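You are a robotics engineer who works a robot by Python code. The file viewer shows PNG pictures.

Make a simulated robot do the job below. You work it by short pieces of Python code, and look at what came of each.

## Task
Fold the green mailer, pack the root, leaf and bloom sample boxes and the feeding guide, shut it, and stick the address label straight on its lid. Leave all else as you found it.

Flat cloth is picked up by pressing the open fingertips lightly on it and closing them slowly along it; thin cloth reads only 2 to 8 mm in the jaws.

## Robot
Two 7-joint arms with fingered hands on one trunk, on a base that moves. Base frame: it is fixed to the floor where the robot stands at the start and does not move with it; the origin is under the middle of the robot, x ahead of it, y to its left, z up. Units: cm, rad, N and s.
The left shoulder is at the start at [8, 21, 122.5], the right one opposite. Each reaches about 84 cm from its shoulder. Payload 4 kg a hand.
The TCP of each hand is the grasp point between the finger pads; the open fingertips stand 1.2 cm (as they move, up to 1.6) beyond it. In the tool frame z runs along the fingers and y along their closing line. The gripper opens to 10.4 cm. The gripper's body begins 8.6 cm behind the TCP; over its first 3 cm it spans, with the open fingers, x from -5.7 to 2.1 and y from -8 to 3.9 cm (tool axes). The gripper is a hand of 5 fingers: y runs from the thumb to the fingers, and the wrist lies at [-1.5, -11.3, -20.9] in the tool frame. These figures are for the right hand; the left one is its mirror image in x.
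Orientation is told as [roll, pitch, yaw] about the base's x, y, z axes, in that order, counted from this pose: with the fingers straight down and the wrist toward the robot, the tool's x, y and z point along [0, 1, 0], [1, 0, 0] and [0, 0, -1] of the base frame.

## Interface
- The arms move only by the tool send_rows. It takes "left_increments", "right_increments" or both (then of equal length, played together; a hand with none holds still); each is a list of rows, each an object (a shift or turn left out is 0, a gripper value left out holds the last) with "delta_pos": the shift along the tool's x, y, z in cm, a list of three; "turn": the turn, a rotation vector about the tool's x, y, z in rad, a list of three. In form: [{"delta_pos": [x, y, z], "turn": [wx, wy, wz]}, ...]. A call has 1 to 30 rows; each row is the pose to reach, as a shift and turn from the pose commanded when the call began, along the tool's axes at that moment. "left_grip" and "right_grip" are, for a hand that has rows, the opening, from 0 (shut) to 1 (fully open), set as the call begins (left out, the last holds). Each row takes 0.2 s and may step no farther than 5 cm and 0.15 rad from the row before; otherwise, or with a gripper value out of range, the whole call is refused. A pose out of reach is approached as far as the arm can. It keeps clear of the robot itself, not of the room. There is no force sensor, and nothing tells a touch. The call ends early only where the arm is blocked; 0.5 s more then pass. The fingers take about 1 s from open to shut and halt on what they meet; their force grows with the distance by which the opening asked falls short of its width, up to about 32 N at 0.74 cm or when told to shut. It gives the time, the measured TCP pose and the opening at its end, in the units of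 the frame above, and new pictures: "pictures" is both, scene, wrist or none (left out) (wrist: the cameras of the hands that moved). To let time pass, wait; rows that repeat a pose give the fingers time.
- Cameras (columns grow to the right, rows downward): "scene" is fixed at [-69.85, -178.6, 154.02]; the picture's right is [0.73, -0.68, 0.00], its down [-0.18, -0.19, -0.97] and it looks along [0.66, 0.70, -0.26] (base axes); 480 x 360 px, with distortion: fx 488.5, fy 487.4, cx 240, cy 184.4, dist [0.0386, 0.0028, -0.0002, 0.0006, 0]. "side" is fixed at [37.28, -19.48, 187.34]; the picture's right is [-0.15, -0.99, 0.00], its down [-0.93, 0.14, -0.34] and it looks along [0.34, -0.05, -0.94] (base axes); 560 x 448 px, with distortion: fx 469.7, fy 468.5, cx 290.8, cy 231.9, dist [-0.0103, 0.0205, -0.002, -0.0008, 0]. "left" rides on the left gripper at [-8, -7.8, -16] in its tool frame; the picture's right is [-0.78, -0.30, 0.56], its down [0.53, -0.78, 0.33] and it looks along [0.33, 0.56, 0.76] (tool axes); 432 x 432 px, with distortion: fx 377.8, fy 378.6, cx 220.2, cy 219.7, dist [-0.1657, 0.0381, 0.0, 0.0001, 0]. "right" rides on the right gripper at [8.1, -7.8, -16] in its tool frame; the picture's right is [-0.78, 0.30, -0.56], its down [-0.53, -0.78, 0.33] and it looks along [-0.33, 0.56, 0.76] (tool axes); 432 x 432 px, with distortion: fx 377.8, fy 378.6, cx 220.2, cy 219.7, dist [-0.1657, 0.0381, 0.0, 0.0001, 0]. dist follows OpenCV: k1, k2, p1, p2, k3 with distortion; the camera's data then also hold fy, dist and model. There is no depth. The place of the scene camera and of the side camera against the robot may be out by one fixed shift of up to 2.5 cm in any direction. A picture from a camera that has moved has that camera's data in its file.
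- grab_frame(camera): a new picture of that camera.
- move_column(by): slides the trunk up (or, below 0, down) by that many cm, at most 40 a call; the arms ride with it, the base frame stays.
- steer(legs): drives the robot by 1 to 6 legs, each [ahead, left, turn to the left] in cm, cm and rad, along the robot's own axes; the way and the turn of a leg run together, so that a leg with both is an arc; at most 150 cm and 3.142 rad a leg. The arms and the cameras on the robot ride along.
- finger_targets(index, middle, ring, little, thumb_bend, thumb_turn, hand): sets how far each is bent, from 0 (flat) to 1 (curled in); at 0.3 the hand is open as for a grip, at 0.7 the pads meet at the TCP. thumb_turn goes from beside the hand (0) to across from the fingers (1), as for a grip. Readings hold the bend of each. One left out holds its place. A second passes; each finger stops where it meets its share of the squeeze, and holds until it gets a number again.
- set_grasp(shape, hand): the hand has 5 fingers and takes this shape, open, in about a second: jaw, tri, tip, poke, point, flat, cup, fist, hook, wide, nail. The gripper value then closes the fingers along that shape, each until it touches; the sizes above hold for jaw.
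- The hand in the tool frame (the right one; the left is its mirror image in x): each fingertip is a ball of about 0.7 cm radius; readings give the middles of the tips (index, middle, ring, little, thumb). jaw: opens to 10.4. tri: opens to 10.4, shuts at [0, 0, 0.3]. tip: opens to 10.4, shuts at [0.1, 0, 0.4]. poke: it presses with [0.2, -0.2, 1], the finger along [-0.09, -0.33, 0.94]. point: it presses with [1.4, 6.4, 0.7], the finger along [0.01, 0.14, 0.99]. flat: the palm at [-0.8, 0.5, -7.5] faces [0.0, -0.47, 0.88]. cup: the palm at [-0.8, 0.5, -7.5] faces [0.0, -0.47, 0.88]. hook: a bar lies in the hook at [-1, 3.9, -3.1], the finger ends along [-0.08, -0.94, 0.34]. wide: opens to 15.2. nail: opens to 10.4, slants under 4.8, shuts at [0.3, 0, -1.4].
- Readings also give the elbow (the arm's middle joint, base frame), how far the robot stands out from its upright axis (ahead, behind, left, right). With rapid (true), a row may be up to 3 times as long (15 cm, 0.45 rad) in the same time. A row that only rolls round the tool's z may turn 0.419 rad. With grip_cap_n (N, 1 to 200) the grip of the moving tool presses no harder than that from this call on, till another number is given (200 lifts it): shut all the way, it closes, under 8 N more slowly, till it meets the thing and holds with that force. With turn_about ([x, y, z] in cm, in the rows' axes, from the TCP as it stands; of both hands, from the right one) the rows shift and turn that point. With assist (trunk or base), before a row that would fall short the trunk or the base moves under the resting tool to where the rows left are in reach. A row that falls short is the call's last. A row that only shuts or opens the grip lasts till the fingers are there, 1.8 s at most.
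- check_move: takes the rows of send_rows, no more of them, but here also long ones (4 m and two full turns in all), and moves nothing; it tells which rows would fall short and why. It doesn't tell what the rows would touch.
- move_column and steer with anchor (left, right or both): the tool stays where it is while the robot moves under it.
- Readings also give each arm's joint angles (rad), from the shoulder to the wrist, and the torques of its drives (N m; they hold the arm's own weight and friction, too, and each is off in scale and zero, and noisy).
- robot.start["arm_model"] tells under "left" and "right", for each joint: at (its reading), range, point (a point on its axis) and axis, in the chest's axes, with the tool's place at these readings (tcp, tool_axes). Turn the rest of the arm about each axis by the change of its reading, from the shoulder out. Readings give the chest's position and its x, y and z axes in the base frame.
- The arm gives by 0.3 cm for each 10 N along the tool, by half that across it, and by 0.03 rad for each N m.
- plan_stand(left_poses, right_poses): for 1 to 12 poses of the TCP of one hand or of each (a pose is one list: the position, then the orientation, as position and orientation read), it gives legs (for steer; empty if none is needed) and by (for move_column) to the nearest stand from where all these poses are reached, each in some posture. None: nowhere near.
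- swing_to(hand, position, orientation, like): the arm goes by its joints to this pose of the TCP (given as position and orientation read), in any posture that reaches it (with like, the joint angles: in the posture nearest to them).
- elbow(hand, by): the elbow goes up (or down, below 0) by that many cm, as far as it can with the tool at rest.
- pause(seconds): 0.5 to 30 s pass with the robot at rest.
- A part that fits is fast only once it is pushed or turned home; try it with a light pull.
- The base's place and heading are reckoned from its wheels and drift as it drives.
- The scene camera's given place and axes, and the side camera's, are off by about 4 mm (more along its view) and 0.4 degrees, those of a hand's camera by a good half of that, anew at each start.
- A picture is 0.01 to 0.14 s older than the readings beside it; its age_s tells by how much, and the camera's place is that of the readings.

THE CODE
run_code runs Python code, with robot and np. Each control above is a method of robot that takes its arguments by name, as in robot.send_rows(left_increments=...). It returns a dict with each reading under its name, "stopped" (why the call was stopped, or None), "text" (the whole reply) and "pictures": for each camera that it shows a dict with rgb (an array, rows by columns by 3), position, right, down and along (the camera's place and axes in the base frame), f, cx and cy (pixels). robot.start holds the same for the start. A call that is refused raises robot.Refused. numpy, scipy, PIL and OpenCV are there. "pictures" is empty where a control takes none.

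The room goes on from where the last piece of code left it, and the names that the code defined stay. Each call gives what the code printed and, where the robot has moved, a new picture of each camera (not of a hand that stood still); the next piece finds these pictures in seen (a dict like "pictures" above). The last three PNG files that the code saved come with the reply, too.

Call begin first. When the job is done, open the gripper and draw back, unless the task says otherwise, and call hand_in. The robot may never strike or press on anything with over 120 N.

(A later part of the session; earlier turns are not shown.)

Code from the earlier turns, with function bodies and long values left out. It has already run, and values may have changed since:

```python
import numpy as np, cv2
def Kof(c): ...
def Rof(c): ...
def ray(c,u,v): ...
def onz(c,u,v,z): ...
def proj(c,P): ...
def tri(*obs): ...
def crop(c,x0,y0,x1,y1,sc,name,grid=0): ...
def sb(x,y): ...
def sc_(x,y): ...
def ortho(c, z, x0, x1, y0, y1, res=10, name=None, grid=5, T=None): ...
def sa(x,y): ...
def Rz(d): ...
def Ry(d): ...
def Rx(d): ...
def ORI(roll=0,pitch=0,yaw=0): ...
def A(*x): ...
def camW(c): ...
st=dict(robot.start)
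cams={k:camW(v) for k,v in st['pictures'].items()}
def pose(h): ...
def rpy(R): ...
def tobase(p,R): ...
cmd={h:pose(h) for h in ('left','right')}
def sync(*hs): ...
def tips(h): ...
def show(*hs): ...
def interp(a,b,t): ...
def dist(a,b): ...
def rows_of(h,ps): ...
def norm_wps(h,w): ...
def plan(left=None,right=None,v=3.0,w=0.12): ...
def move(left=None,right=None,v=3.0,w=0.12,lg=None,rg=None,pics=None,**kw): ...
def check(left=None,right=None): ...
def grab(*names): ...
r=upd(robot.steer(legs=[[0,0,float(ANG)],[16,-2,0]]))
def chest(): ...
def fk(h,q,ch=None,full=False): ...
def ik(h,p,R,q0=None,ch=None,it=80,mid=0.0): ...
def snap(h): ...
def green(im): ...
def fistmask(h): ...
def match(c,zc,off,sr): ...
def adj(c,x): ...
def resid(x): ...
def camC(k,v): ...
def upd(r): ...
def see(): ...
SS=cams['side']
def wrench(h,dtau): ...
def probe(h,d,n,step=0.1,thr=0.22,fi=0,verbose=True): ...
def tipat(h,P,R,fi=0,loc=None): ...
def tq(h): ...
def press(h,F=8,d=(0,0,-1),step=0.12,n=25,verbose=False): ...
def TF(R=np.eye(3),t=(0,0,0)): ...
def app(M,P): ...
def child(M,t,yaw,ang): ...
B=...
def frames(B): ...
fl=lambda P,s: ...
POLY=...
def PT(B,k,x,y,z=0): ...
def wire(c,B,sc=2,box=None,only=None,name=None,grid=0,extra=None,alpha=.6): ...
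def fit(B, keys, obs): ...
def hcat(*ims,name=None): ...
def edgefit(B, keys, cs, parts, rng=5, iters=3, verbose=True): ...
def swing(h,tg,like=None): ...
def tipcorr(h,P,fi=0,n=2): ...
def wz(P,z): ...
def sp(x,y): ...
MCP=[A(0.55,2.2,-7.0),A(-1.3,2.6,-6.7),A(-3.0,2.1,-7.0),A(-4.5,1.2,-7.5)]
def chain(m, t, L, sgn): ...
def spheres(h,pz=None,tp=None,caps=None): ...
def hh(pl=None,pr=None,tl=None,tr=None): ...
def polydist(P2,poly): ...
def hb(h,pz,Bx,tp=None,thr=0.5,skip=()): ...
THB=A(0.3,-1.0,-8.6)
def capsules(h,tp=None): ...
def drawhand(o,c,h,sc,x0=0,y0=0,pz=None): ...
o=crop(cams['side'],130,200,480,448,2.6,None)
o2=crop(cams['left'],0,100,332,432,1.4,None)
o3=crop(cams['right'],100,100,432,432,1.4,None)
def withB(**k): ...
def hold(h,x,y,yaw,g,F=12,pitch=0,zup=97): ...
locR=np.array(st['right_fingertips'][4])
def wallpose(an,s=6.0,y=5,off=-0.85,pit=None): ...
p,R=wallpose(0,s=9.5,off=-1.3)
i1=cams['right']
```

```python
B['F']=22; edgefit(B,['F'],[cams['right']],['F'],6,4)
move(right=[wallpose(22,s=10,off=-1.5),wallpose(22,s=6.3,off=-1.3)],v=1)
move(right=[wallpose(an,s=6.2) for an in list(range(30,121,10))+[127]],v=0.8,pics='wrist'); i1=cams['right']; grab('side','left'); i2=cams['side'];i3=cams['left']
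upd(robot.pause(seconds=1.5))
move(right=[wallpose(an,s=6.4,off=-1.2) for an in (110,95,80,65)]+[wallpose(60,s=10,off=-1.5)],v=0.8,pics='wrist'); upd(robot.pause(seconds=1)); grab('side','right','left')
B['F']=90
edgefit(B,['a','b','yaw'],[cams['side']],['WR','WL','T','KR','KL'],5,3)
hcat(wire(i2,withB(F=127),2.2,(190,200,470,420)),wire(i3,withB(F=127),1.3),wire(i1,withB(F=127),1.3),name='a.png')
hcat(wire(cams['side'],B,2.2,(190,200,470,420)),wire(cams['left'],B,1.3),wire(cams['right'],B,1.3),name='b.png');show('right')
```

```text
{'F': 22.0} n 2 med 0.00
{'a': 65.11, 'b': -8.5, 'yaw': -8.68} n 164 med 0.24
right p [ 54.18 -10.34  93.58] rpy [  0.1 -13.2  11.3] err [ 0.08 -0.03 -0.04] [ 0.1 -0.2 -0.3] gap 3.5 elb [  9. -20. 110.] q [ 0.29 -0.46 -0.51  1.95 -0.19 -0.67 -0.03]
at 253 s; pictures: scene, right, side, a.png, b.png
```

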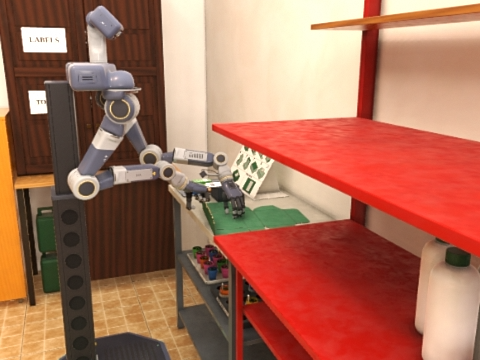

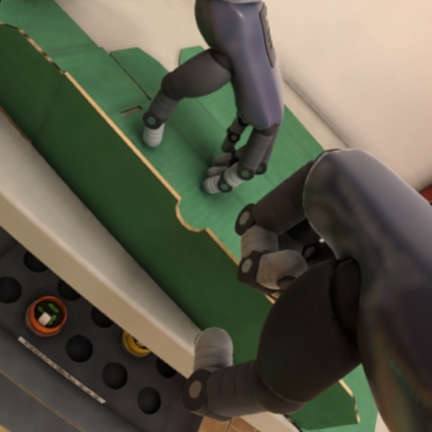

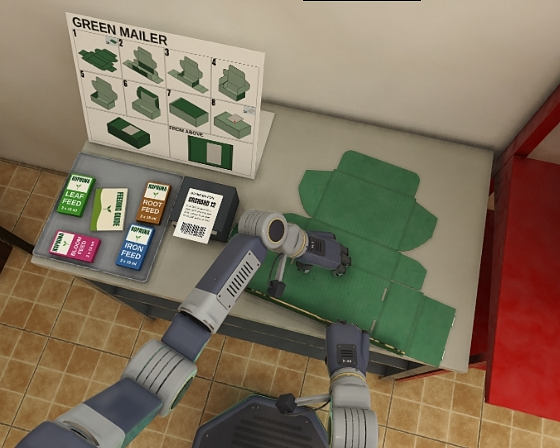

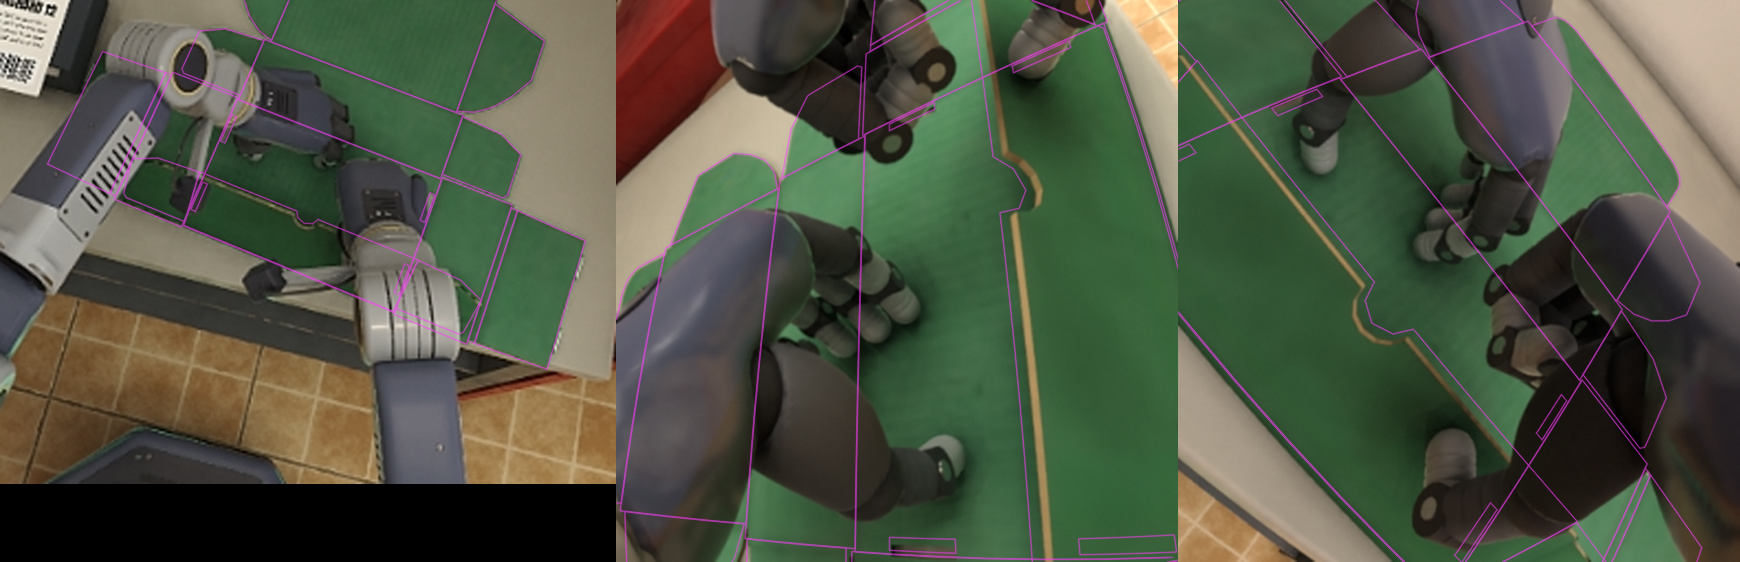

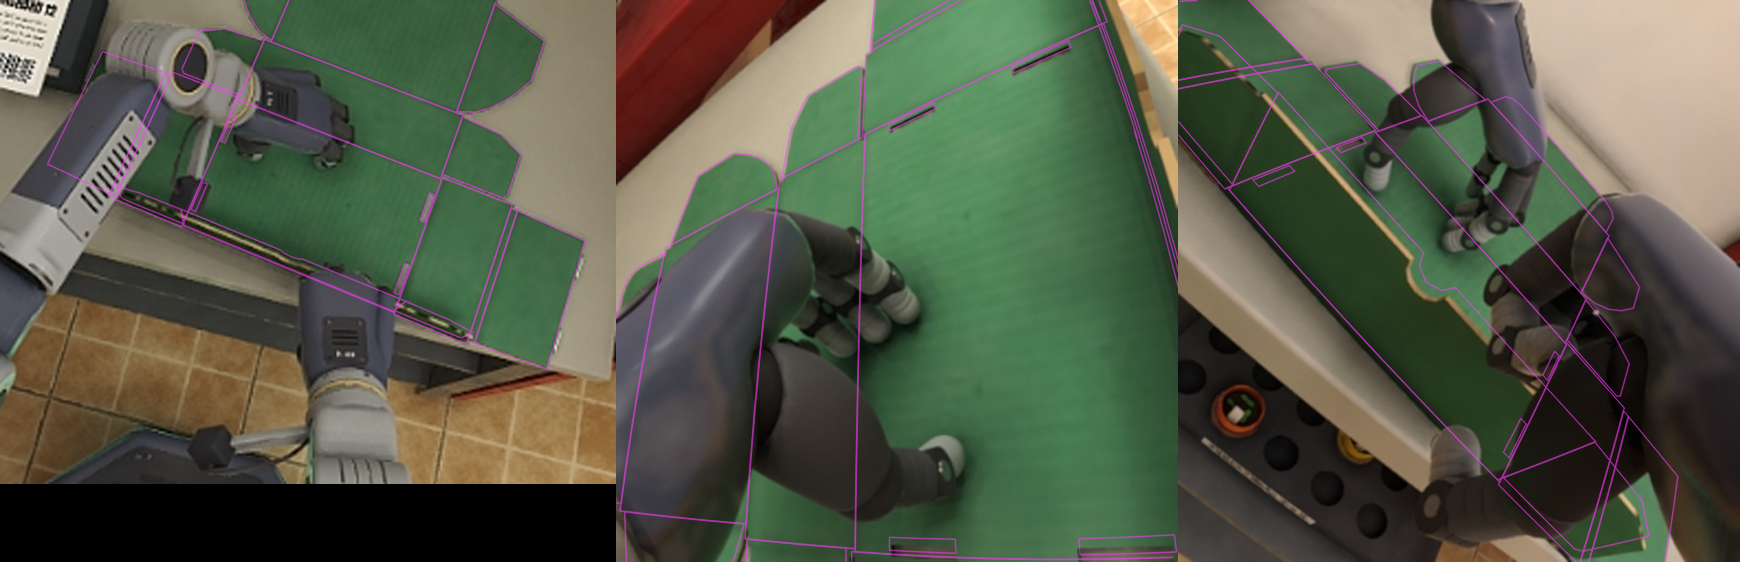

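```python
B['F']=85
move(right=[cmd['right'][0]+A(-1,-2,5),(A(46,-27,103),ORI(0,0,10))])
move(left=cmd['left'][0]+A(0,0,10))
def outline(Bx):
    M=frames(Bx);return np.concatenate([app(M[k],[(x,y,0) for x,y in np.concatenate([np.linspace(P[i],P[(i+1)%len(P)],6) for i in range(len(P))])]) for k,P in POLY.items()])
def clear(Bx):
    P=outline(Bx);o={}
    for nm,lo,hi in (('printer',(70.3,17,86),(81.5,31,93.5)),('shelf',(49,-200,80),(110,-40.5,95)),('card',(87,15,86),(107,60,116))):
        o[nm]=round(float(np.linalg.norm(np.maximum(np.maximum(np.array(lo)-P,P-np.array(hi)),0),axis=1).min()),1)
    return o
path=[(65,-10.3,-10),(64.5,-10.3,-22),(64,-10,-35),(63.5,-7.5,-48),(63,-4.5,-60),(62.5,-2,-75),(62,0,-90)]
def gripF(Bx,y=3.2,s=4.0): return (PT(Bx,'F',s,-y,0),ORI(0,0,Bx['yaw']))
for a,b,y in path:
    Bx=withB(a=a,b=b,yaw=y); print(a,b,y,clear(Bx),ik('left',*gripF(Bx))[1:])
p,R=gripF(B)
move(left=[(wz(p,99),R)],lg=0.45); move(left=(p,R),v=1.5,pics='wrist'); print(hb('left',pose('left'),B))
wire(cams['left'],B,1.6,name='a.png');
```

```text
65 -10.3 -10 {'printer': 2.0, 'shelf': 3.6, 'card': 11.1} (np.float64(0.006949225679997743), array([ 25.91,  18.11, 106.32]), 0.8714190630849463)
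64.5 -10.3 -22 {'printer': 1.8, 'shelf': 3.7, 'card': 7.7} (np.float64(0.0014196647459931877), array([ 25.03,  18.73, 106.26]), 0.9614154706845324)
64 -10 -35 {'printer': 2.0, 'shelf': 2.7, 'card': 7.8} (np.float64(0.00010892225123093329), array([ 25.24,  18.72, 106.27]), 0.9790262663356606)
63.5 -7.5 -48 {'printer': 2.3, 'shelf': 1.7, 'card': 6.6} (np.float64(0.018494777450819434), array([ 26.17,  18.64, 106.33]), 0.8924719830251606)
63 -4.5 -60 {'printer': 3.0, 'shelf': 2.0, 'card': 4.7} (np.float64(0.0029878862306411567), array([ 28.34,  18.69, 106.58]), 0.7471380130705112)
62.5 -2 -75 {'printer': 6.7, 'shelf': 3.1, 'card': 4.1} (np.float64(0.0005953976756392845), array([ 32.41,  19.19, 107.48]), 0.581278046555127)
62 0 -90 {'printer': 9.3, 'shelf': 5.9, 'card': 8.4} (np.float64(0.004017617307122434), array([ 36.73,  19.91, 109.15]), 0.4558341706854647)
{}
at 261 s; pictures: scene, right, left, side, a.png
```

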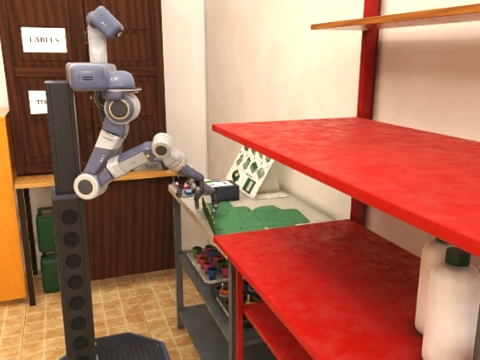

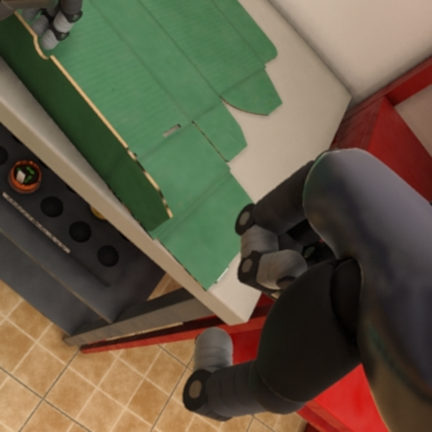

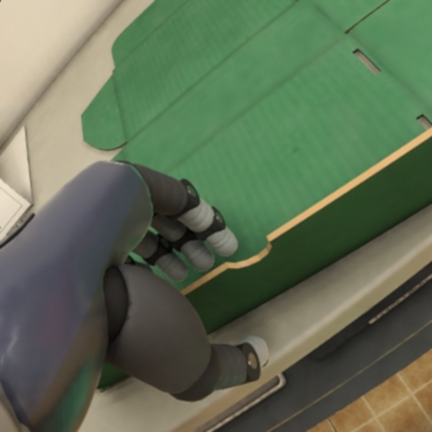

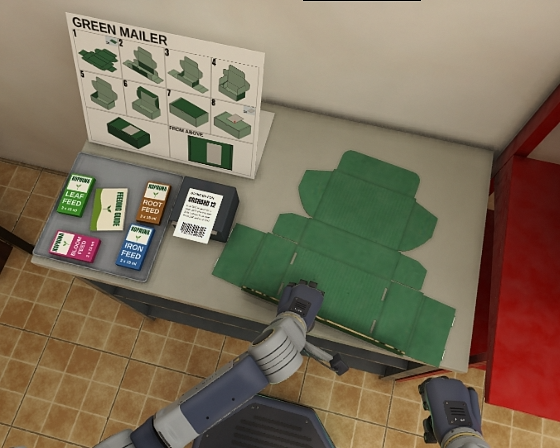

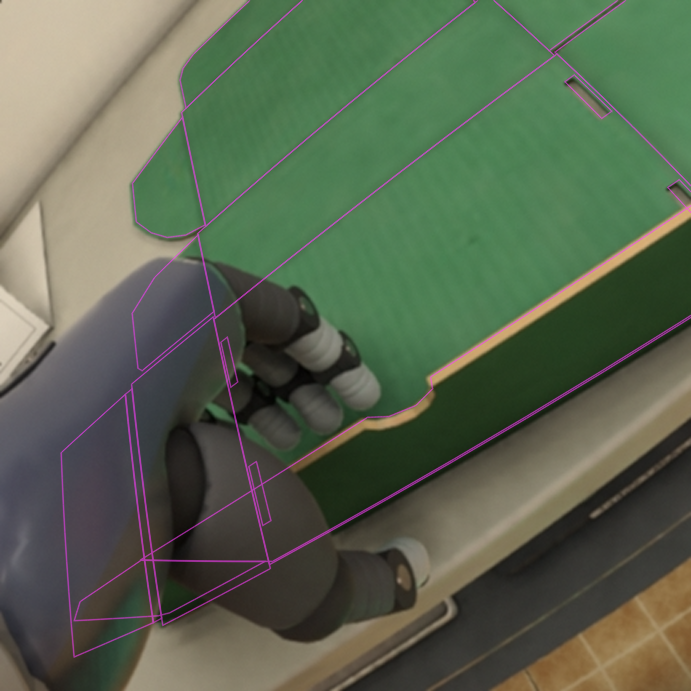

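```python
move(left=cmd['left'],lg=0.0,grip_cap_n=16); upd(robot.pause(seconds=0.5)); show('left'); print(st['left_fingertips'])
move(left=[gripF(withB(a=a,b=b,yaw=y)) for a,b,y in path[:4]],v=1,w=0.06)
grab('side'); B.update(a=63.5,b=-7.5,yaw=-46)
edgefit(B,['a','b','yaw'],[cams['side']],['WR','WL','T','KR','KL','L2','R2'],12,4)
wire(cams['side'],B,2.4,(170,130,520,440),name='a.png');
```

```text
left p [58.21 -4.34 90.51] rpy [-0.2 -0.3 -9. ] err [-0.04 -0.13  0.23] [-0.2 -0.3 -0.3] gap 0.0 elb [ 25.  19. 106.] q [-0.51  0.09 -0.21  1.58 -0.35 -1.12  0.64]
[[-0.61, 0.45, 0.37], [1.07, 0.51, 0.27], [2.79, 0.36, -0.05], [4.34, 0.17, -1.19], [-0.03, -0.91, 0.28]]
{'a': 66.07, 'b': -7.6, 'yaw': -46.53} n 42 med 0.62
at 267 s; pictures: scene, left, side, a.png
```

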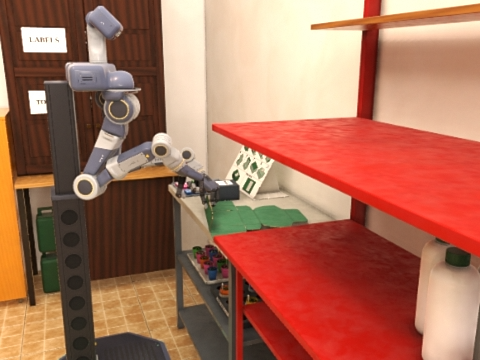

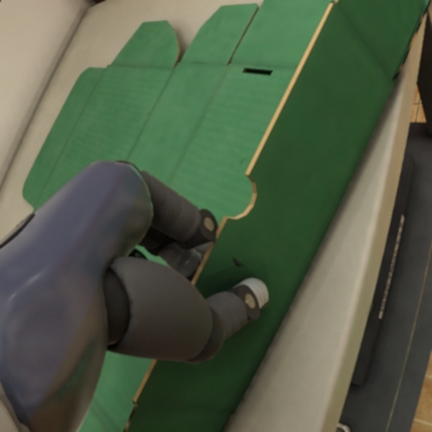

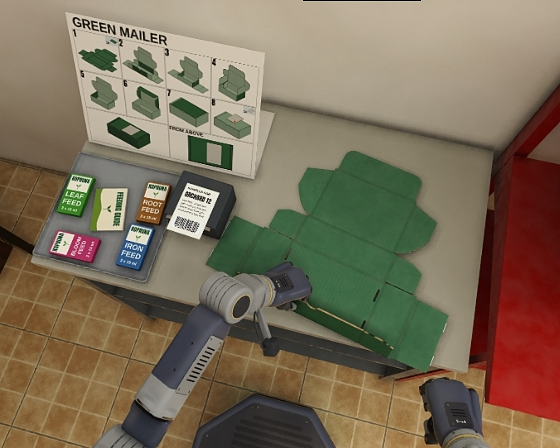

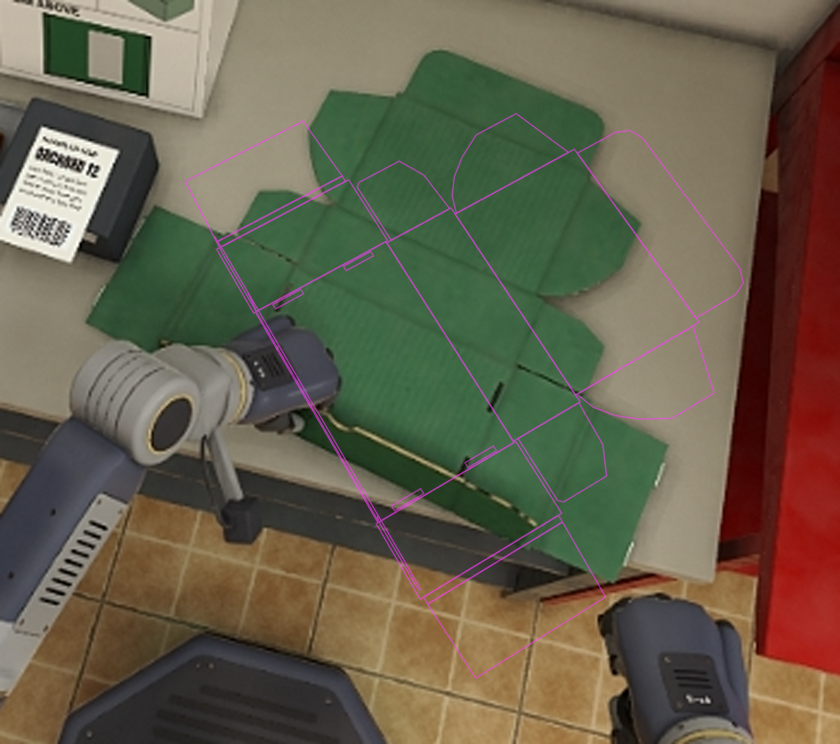

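```python
see(); c=cams['side']
def sp(x,y): return (170+(x+.5)/2.4-.5,130+(y+.5)/2.4-.5)
B.update(a=65,b=-8,yaw=-12,F=105)
fit(B,['a','b','yaw'],[(c,'WR',(6.05,11),sp(640,224)),(c,'WL',(6.05,-11),sp(331,90)),(c,'L2',(7,-6.55),sp(156,208))])
edgefit(B,['a','b','yaw'],[c],['WR','WL','T','KR','KL'],5,3)
b=dict(B);edgefit(b,['a','b','yaw','pitch','roll','z'],[c,cams['left']],['WR','WL','T','KR','KL','R2','L2'],5,3)
print(st['left_fingertips'],st['left_bend']);show('left')
hcat(wire(c,B,2.4,(190,130,480,400)),wire(cams['left'],B,1.4),name='a.png')
hcat(ortho(SS,93,62,90,12,38,25,None,2),ortho(c,93,62,90,12,38,25,None,2),name='b.png');
```

```text
{'a': 65.15, 'b': -7.08, 'yaw': -12.16} res [0.5 0.4 0.2]
{'a': 65.13, 'b': -7.08, 'yaw': -12.1} n 162 med 0.38
{'a': 65.02, 'b': -6.54, 'yaw': -13.01, 'pitch': 0.57, 'roll': -2.14, 'z': 86.97} n 373 med 0.25
[[-1.12, 0.84, 0.46], [0.94, 0.19, 0.09], [2.69, -0.21, -0.08], [4.24, 0.18, -1.32], [-1.23, -0.46, 0.07]] [0.66, 0.72, 0.72, 0.72, 0.72, 0.97]
left p [60.42 -0.54 90.6 ] rpy [ -0.3  -0.1 -48.1] err [-0.5  -0.69  0.32] [-0.3  0.1 -0.1] gap 0.05 elb [ 26.  18. 106.] q [-0.24  0.13 -0.07  1.54  0.36 -1.11 -0.58]
at 267 s; pictures: a.png, b.png
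```

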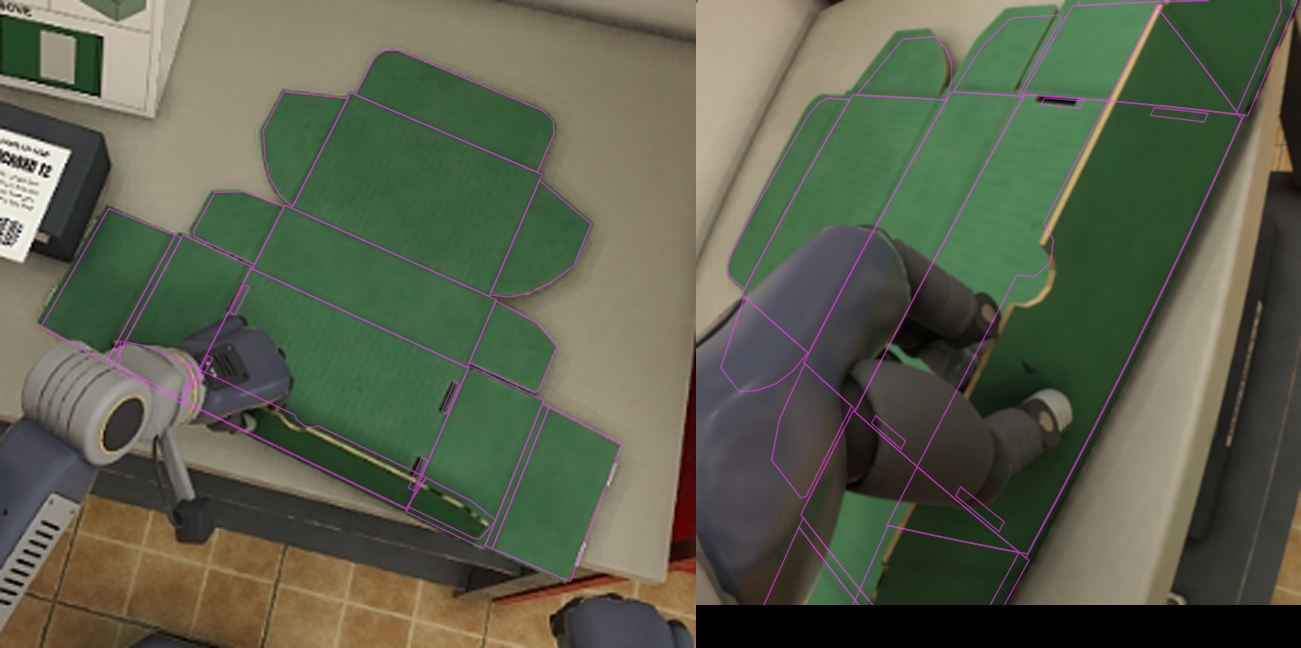

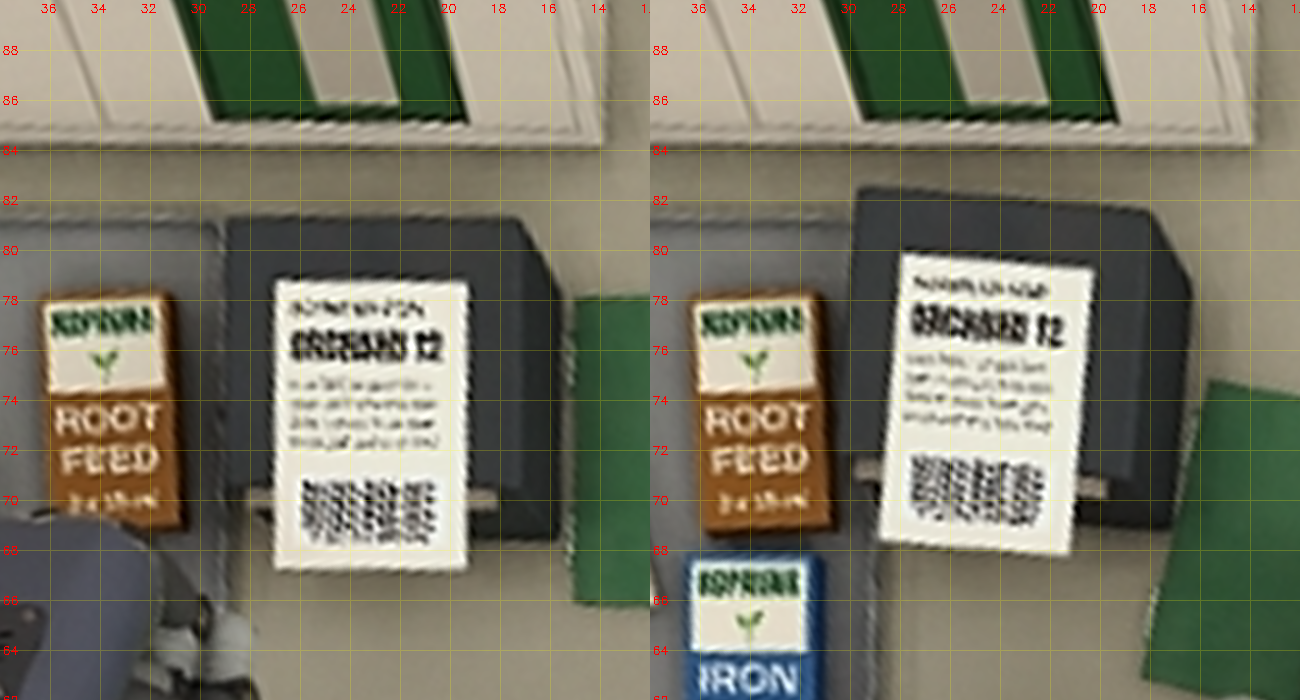

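```python
p,R=pose('left')
move(left=(p+A(-0.8,-1.2,-0.3),ORI(0,0,-13)),v=0.5,w=0.06)
move(left=cmd['left'],lg=0.45); upd(robot.pause(seconds=0.7)); grab('side','left')
B['F']=86
edgefit(B,['a','b','yaw'],[cams['side']],['WR','WL','T','KR','KL'],10,4)
edgefit(B,['F'],[cams['left']],['F'],8,4)
print(clear(B))
upd(robot.set_grasp(shape='point',hand='right'))
hcat(wire(cams['side'],B,2.4,(190,130,480,400)),wire(cams['left'],B,1.4),name='a.png');
```

```text
{'a': 65.81, 'b': -6.76, 'yaw': -10.75} n 175 med 0.25
{'F': 83.9} n 24 med 0.23
{'printer': 0.0, 'shelf': 7.1, 'card': 8.9}
at 274 s; pictures: scene, right, left, side, a.png
```

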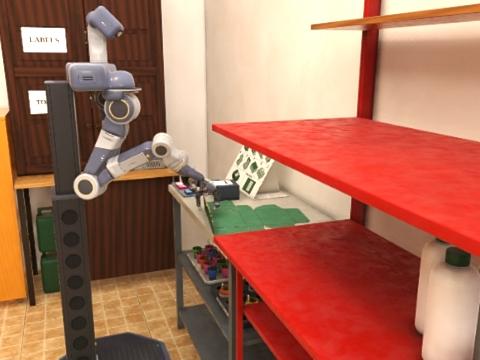

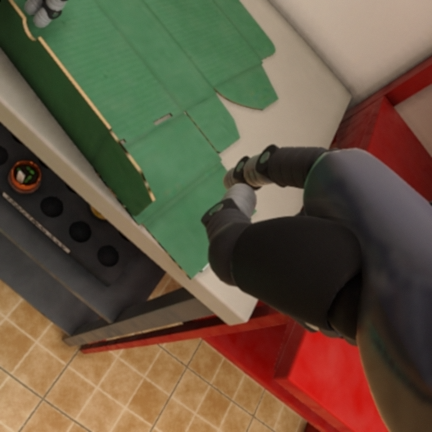

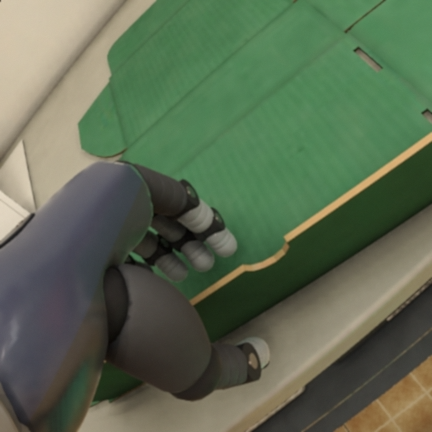

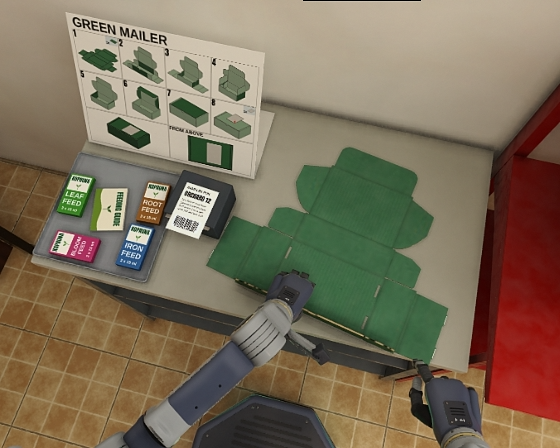

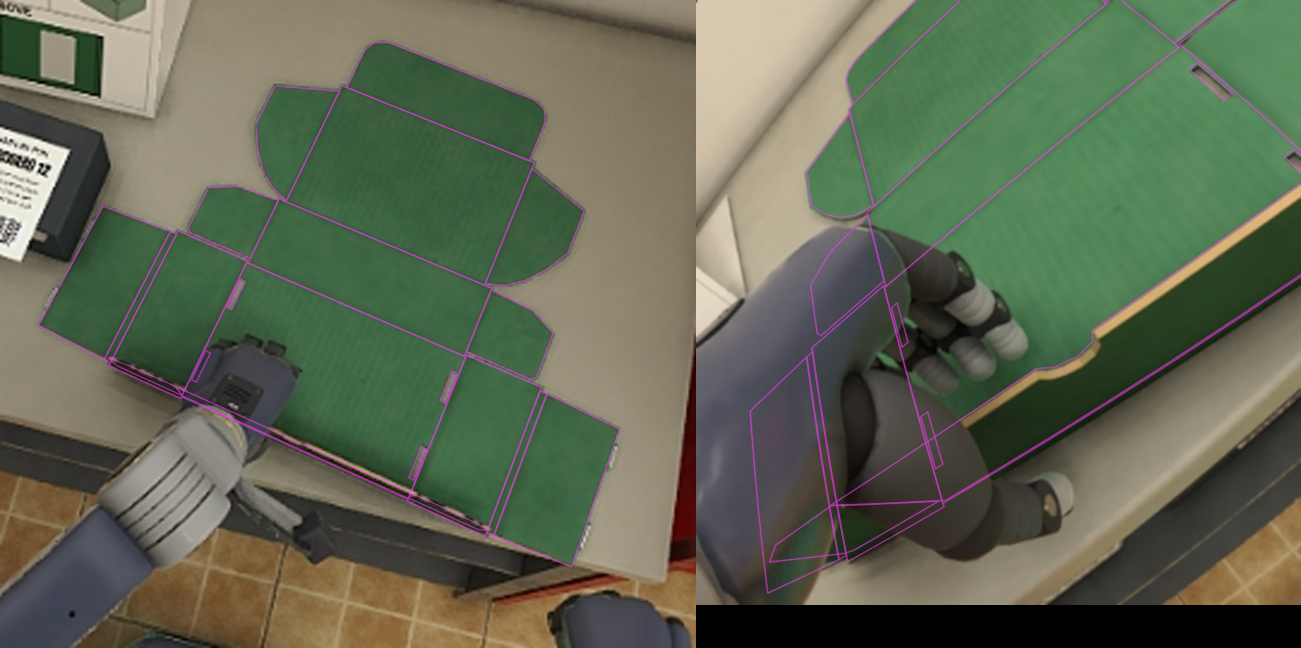

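```python
locP=np.array(st['right_fingertips'][0])
def pushR(Bx,z=86.8,pit=0):
    P=PT(Bx,'R2',3.6,7.55); P[2]=z; return tipat('right',P,ORI(0,pit,5),loc=locP)
def gripF(Bx,y=3.2,s=4.0,dz=0): return (PT(Bx,'F',s,-y,0)+A(0,0,dz),ORI(0,0,Bx['yaw']))
move(left=gripF(B),v=1)
move(left=cmd['left'],lg=0.0,grip_cap_n=14); upd(robot.pause(seconds=0.4))
move(left=gripF(B,dz=0.5),v=1)
p,R=pushR(B); move(right=[(p+A(0.7,0,10),R),(p+A(0.7,0,0.8),R)]); tipcorr('right',PT(B,'R2',3.6,7.55)*[1,1,0]+A(.7,0,87.6)); offR=cmd['right'][0]-(p+A(0.7,0,0.8)); print(offR)
def both(Bx,z=86.85,pit=0):
    p,R=pushR(Bx,z,pit); return gripF(Bx,dz=0.5),(p+offR,R)
def track(parts=['WR','WL','T','KR','KL','L2'],rng=10,keys=['a','b','yaw']):
    grab('side'); edgefit(B,keys,[cams['side']],parts,rng,4)
move(right=(p+offR+A(0.7,0,0.05),R),v=0.5)
Bx=withB(a=65,b=-10,yaw=-11); l,r=both(Bx); move(left=l,right=r,v=0.6); B.update(Bx); track()
print(clear(B),tips('right')[0])
wire(cams['side'],B,2.4,(170,130,520,440),name='a.png');
```

```text
Traceback (most recent call last):
  File "code36", line 7, in <module>
    move(left=cmd['left'],lg=0.0,grip_cap_n=14); upd(robot.pause(seconds=0.4))
                                                     ~~~~~~~~~~~^^^^^^^^^^^^^
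Refused: 0.4 is not a number from 0.5 to 30
at 277 s; pictures: scene, left, side
```

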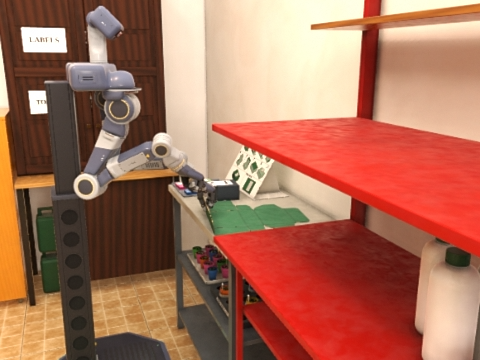

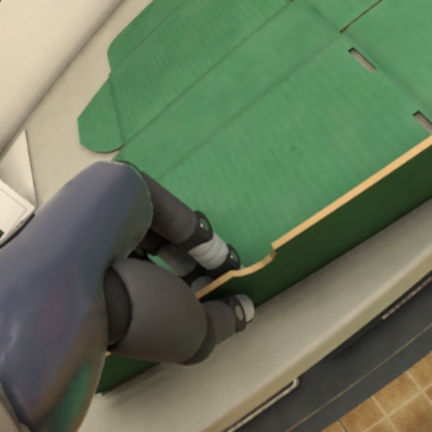

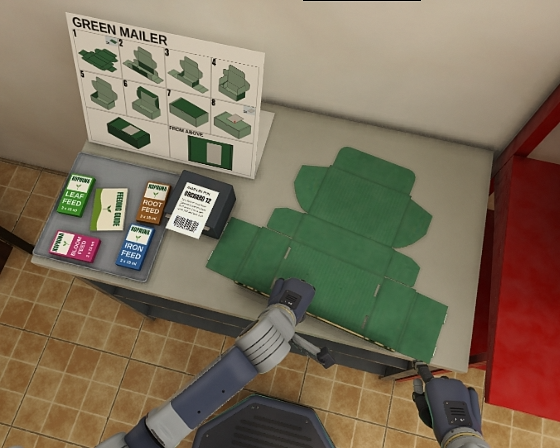

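```python
def wait(s=0.5): upd(robot.pause(seconds=max(.5,s)))
def track(parts=['WR','WL','T','KR','KL','L2'],rng=10,keys=['a','b','yaw']):
    grab('side'); edgefit(B,keys,[cams['side']],parts,rng,4)
move(left=gripF(B,dz=0.5),v=1)
B0=dict(B); track()
p,R=pushR(B); move(right=[(p+A(0.7,0,10),R),(p+A(0.7,0,0.8),R)]); tipcorr('right',PT(B,'R2',3.6,7.55)*[1,1,0]+A(.7,0,87.6)); offR=cmd['right'][0]-(p+A(0.7,0,0.8)); print(offR)
def both(Bx,z=86.85,pit=0):
    p,R=pushR(Bx,z,pit); return gripF(Bx,dz=0.5),(p+offR,R)
move(right=(p+offR+A(0.7,0,0.05),R),v=0.5)
Bx=withB(a=65,b=-10,yaw=-11); l,r=both(Bx); move(left=l,right=r,v=0.6); B.update(Bx); track()
print(clear(B),tips('right')[0])
wire(cams['side'],B,2.4,(170,130,520,440),name='a.png');
```

```text
{'a': 65.8, 'b': -6.67, 'yaw': -9.97} n 214 med 0.26
[-0.02  0.04  0.04]
{'a': 64.96, 'b': -9.44, 'yaw': -6.78} n 217 med 0.24
{'printer': 1.2, 'shelf': 4.6, 'card': 10.8} [ 68.07 -33.4   86.8 ]
at 284 s; pictures: scene, right, left, side, a.png
```

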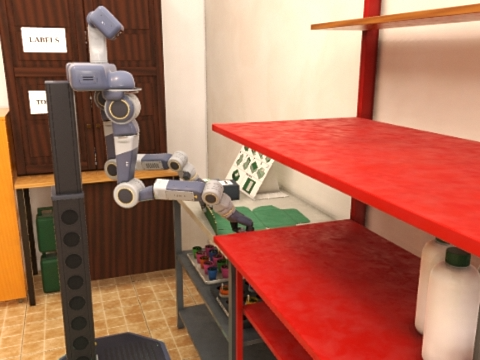

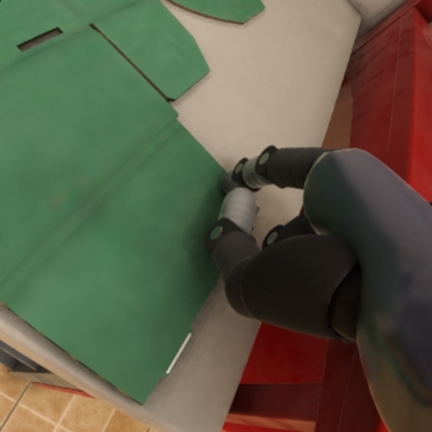

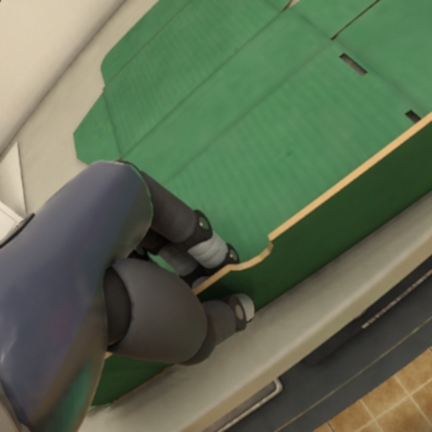

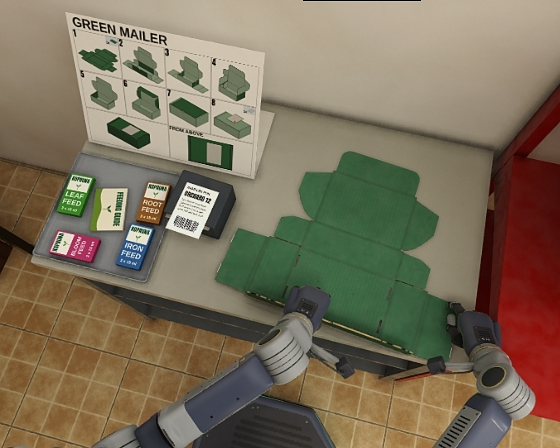

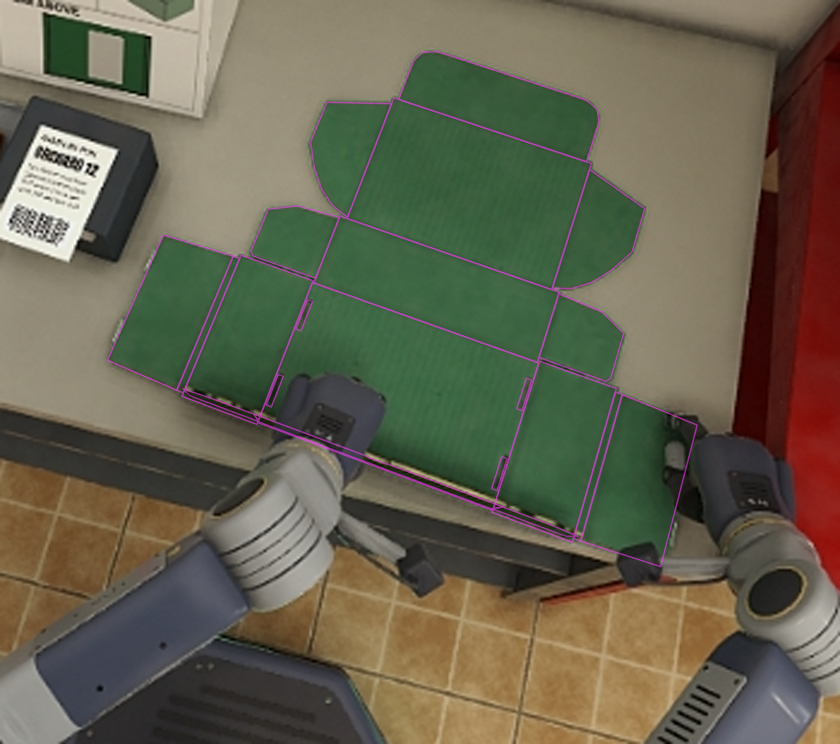

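```python
move(right=[cmd['right'][0]+A(0,1,1.5),cmd['right'][0]+A(0,3,7)],v=1)
# pinch point in the blank's frame
M=frames(B)['base']; gp=app(np.linalg.inv(M),pose('left')[0])[0]; print(gp)
LIFT=2.8
def gripL(Bx): 
    P=app(frames(dict(Bx,z=86.3,pitch=0,roll=0))['base'],[gp[0],gp[1],0])[0]; P[2]=90.3+LIFT; return (P,ORI(0,0,Bx['yaw']-2))
def pushR(Bx,z=86.9,pit=8,ex=0,yw=-8):
    P=PT(dict(Bx,z=86.3,pitch=0,roll=0),'R2',2.3,7.55+ex); P[2]=z; return tipat('right',P,ORI(0,pit,yw),loc=locP)
move(left=gripL(B),v=0.7)
B.update(z=88.4,pitch=3.6); grab('side','left'); edgefit(B,['a','b','yaw','pitch','z','roll'],[cams['side'],cams['left']],['WR','WL','T','KR','KL','L2','R2'],8,4)
move(right=[pushR(B,94,ex=1),pushR(B,ex=1)],v=1.5,pics='wrist')
print(hb('right',pose('right'),B))
Bx=withB(a=64.5,b=-10.5,yaw=-20); move(left=[gripL(withB(a=64.5,b=-10.5,yaw=-9)),gripL(Bx)],right=[pushR(withB(a=64.5,b=-10.5,yaw=-9)),pushR(Bx)],v=0.7,w=0.05,pics='wrist'); B.update(Bx); track()
print(clear(B),tips('right')[0])
wire(cams['side'],B,2.4,(170,130,520,440),name='a.png');
```

```text
[-7.44  3.12  4.5 ]
{'a': 64.61, 'b': -9.16, 'yaw': -4.19, 'pitch': 4.11, 'z': 88.7, 'roll': -0.38} n 292 med 0.27
{'R2:f10': 0.2, 'R2:f11': 0.3, 'R2:t1': 0.1, 'R2:t2': 0.3, 'table:f02': -0.1}
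{'a': 64.08, 'b': -10.28, 'yaw': -18.94} n 217 med 0.47
{'printer': 2.1, 'shelf': 3.6, 'card': 8.8} [ 64.14 -32.93  86.87]
at 293 s; pictures: scene, right, left, side, a.png
```

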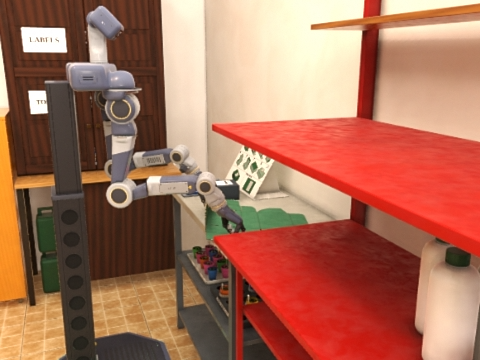

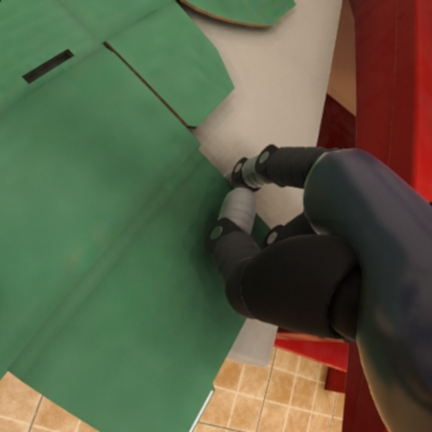

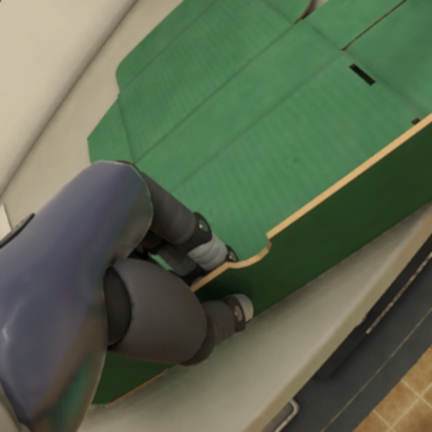

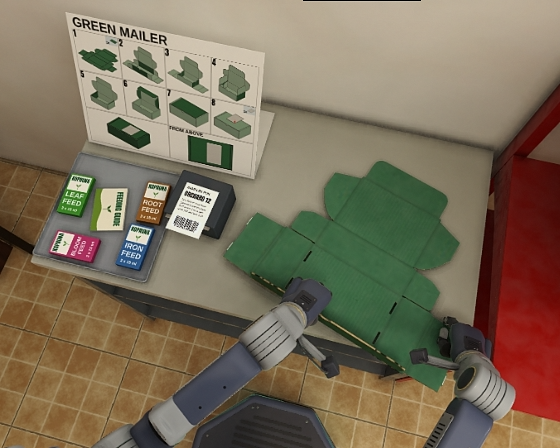

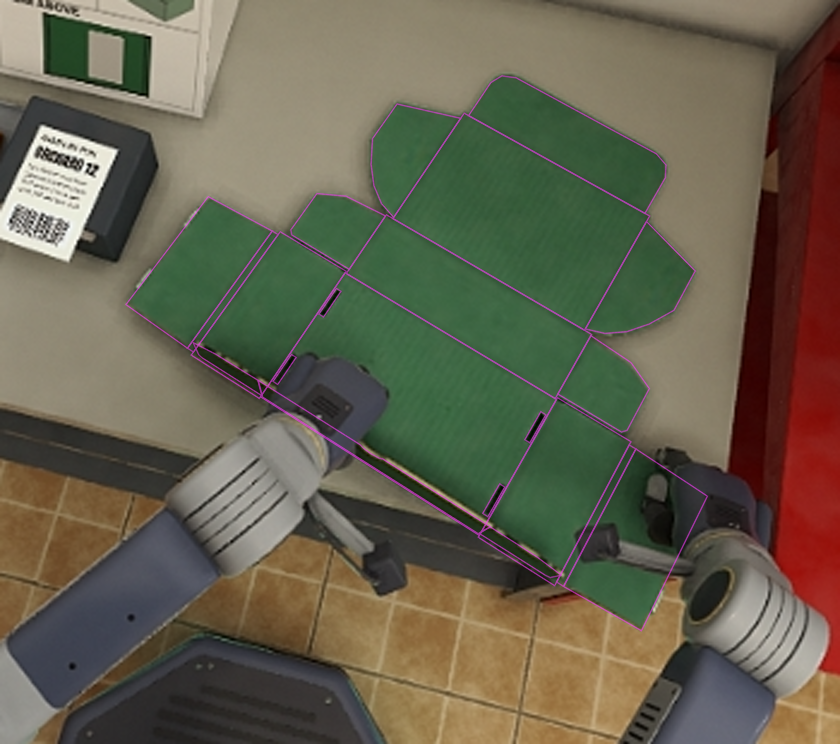

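```python
steps=[(64,-10,-35,8,-6),(63.5,-7.3,-48,8,-3),(63,-4.3,-60,10,0),(62.5,-2,-75,14,5),(62,0,-90,18,10)]
for a,b,y,pit,yw in steps:
    Bx=withB(a=a,b=b,yaw=y); l,r=gripL(Bx),pushR(Bx,pit=pit,yw=yw); print(y,hh(l,r),ik('right',*r)[1:],ik('left',*l)[1])
prev=(64.5,-10.5,-20,8,-8)
for s_ in steps:
    L_,R_=[],[]
    for t in (.33,.66,1):
        a,b,y,pit,yw=np.array(prev)+(np.array(s_)-np.array(prev))*t; Bx=withB(a=a,b=b,yaw=y); L_.append(gripL(Bx)); R_.append(pushR(Bx,pit=pit,yw=yw))
    ok=move(left=L_,right=R_,v=1.0,w=0.06); prev=s_; B.update(a=a-.4,b=b,yaw=y+1); track(['WR','WL','T','KL','L2','FL'],10)
    print(clear(B))
    if not ok or abs(B['yaw']-y)>5: break
wire(cams['side'],B,2.4,(170,130,520,440),name='a.png'); show()
```

```text
-35 (14.3, 'cam', 'cam') (np.float64(0.009197432021116262), array([ 15.84, -20.58, 107.51]), 0.7712442773925725) 0.0018867023682356762
-48 (18.1, 'cam', 'cam') (np.float64(0.0014663288625204316), array([  9.53, -19.46, 110.14]), 0.6287192809856996) 7.2694919222877e-05
-60 (21.4, 'cam', 'cam') (np.float64(0.0005361342885635063), array([  4.94, -19.72, 113.13]), 0.532754202722515) 0.0004484059157906259
-75 (24.4, 'f00', 'f00') (np.float64(0.012095380671478303), array([  2.34, -20.94, 115.32]), 0.4239975498132036) 0.0006801188864413527
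-90 (23.9, 'f00', 'f00') (np.float64(0.000314167138417426), array([  2.99, -22.91, 114.56]), 0.454094166381498) 0.0002837050091243293
{'a': 63.79, 'b': -9.72, 'yaw': -33.78} n 221 med 0.39
{'printer': 1.6, 'shelf': 3.3, 'card': 7.6}
{'a': 63.25, 'b': -7.1, 'yaw': -46.48} n 210 med 0.38
{'printer': 1.5, 'shelf': 2.6, 'card': 6.6}
{'a': 62.85, 'b': -4.06, 'yaw': -58.72} n 223 med 0.47
{'printer': 2.0, 'shelf': 2.8, 'card': 4.6}
{'a': 62.46, 'b': -1.79, 'yaw': -73.39} n 213 med 0.29
{'printer': 5.9, 'shelf': 3.4, 'card': 3.5}
{'a': 62.18, 'b': 0.14, 'yaw': -88.62} n 207 med 0.27
{'printer': 9.2, 'shelf': 6.0, 'card': 7.7}
left p [65.06  7.5  93.1 ] rpy [  0.1   0.  -92. ] err [-0.07  0.05  0.  ] [-0.  -0.1 -0. ] gap 0.0 elb [ 37.  20. 109.] q [ 0.04  0.52 -0.06  1.14  0.68 -1.65 -1.52]
right p [34.93 -9.98 88.81] rpy [ 0.2 18.  10. ] err [-0.06  0.    0.03] [ 0.2  0.  -0. ] gap 0.0 elb [  2. -17. 117.] q [ 0.32 -0.82 -0.56  2.06 -0.41 -1.01  0.  ]
at 305 s; pictures: scene, right, left, side, a.png
```

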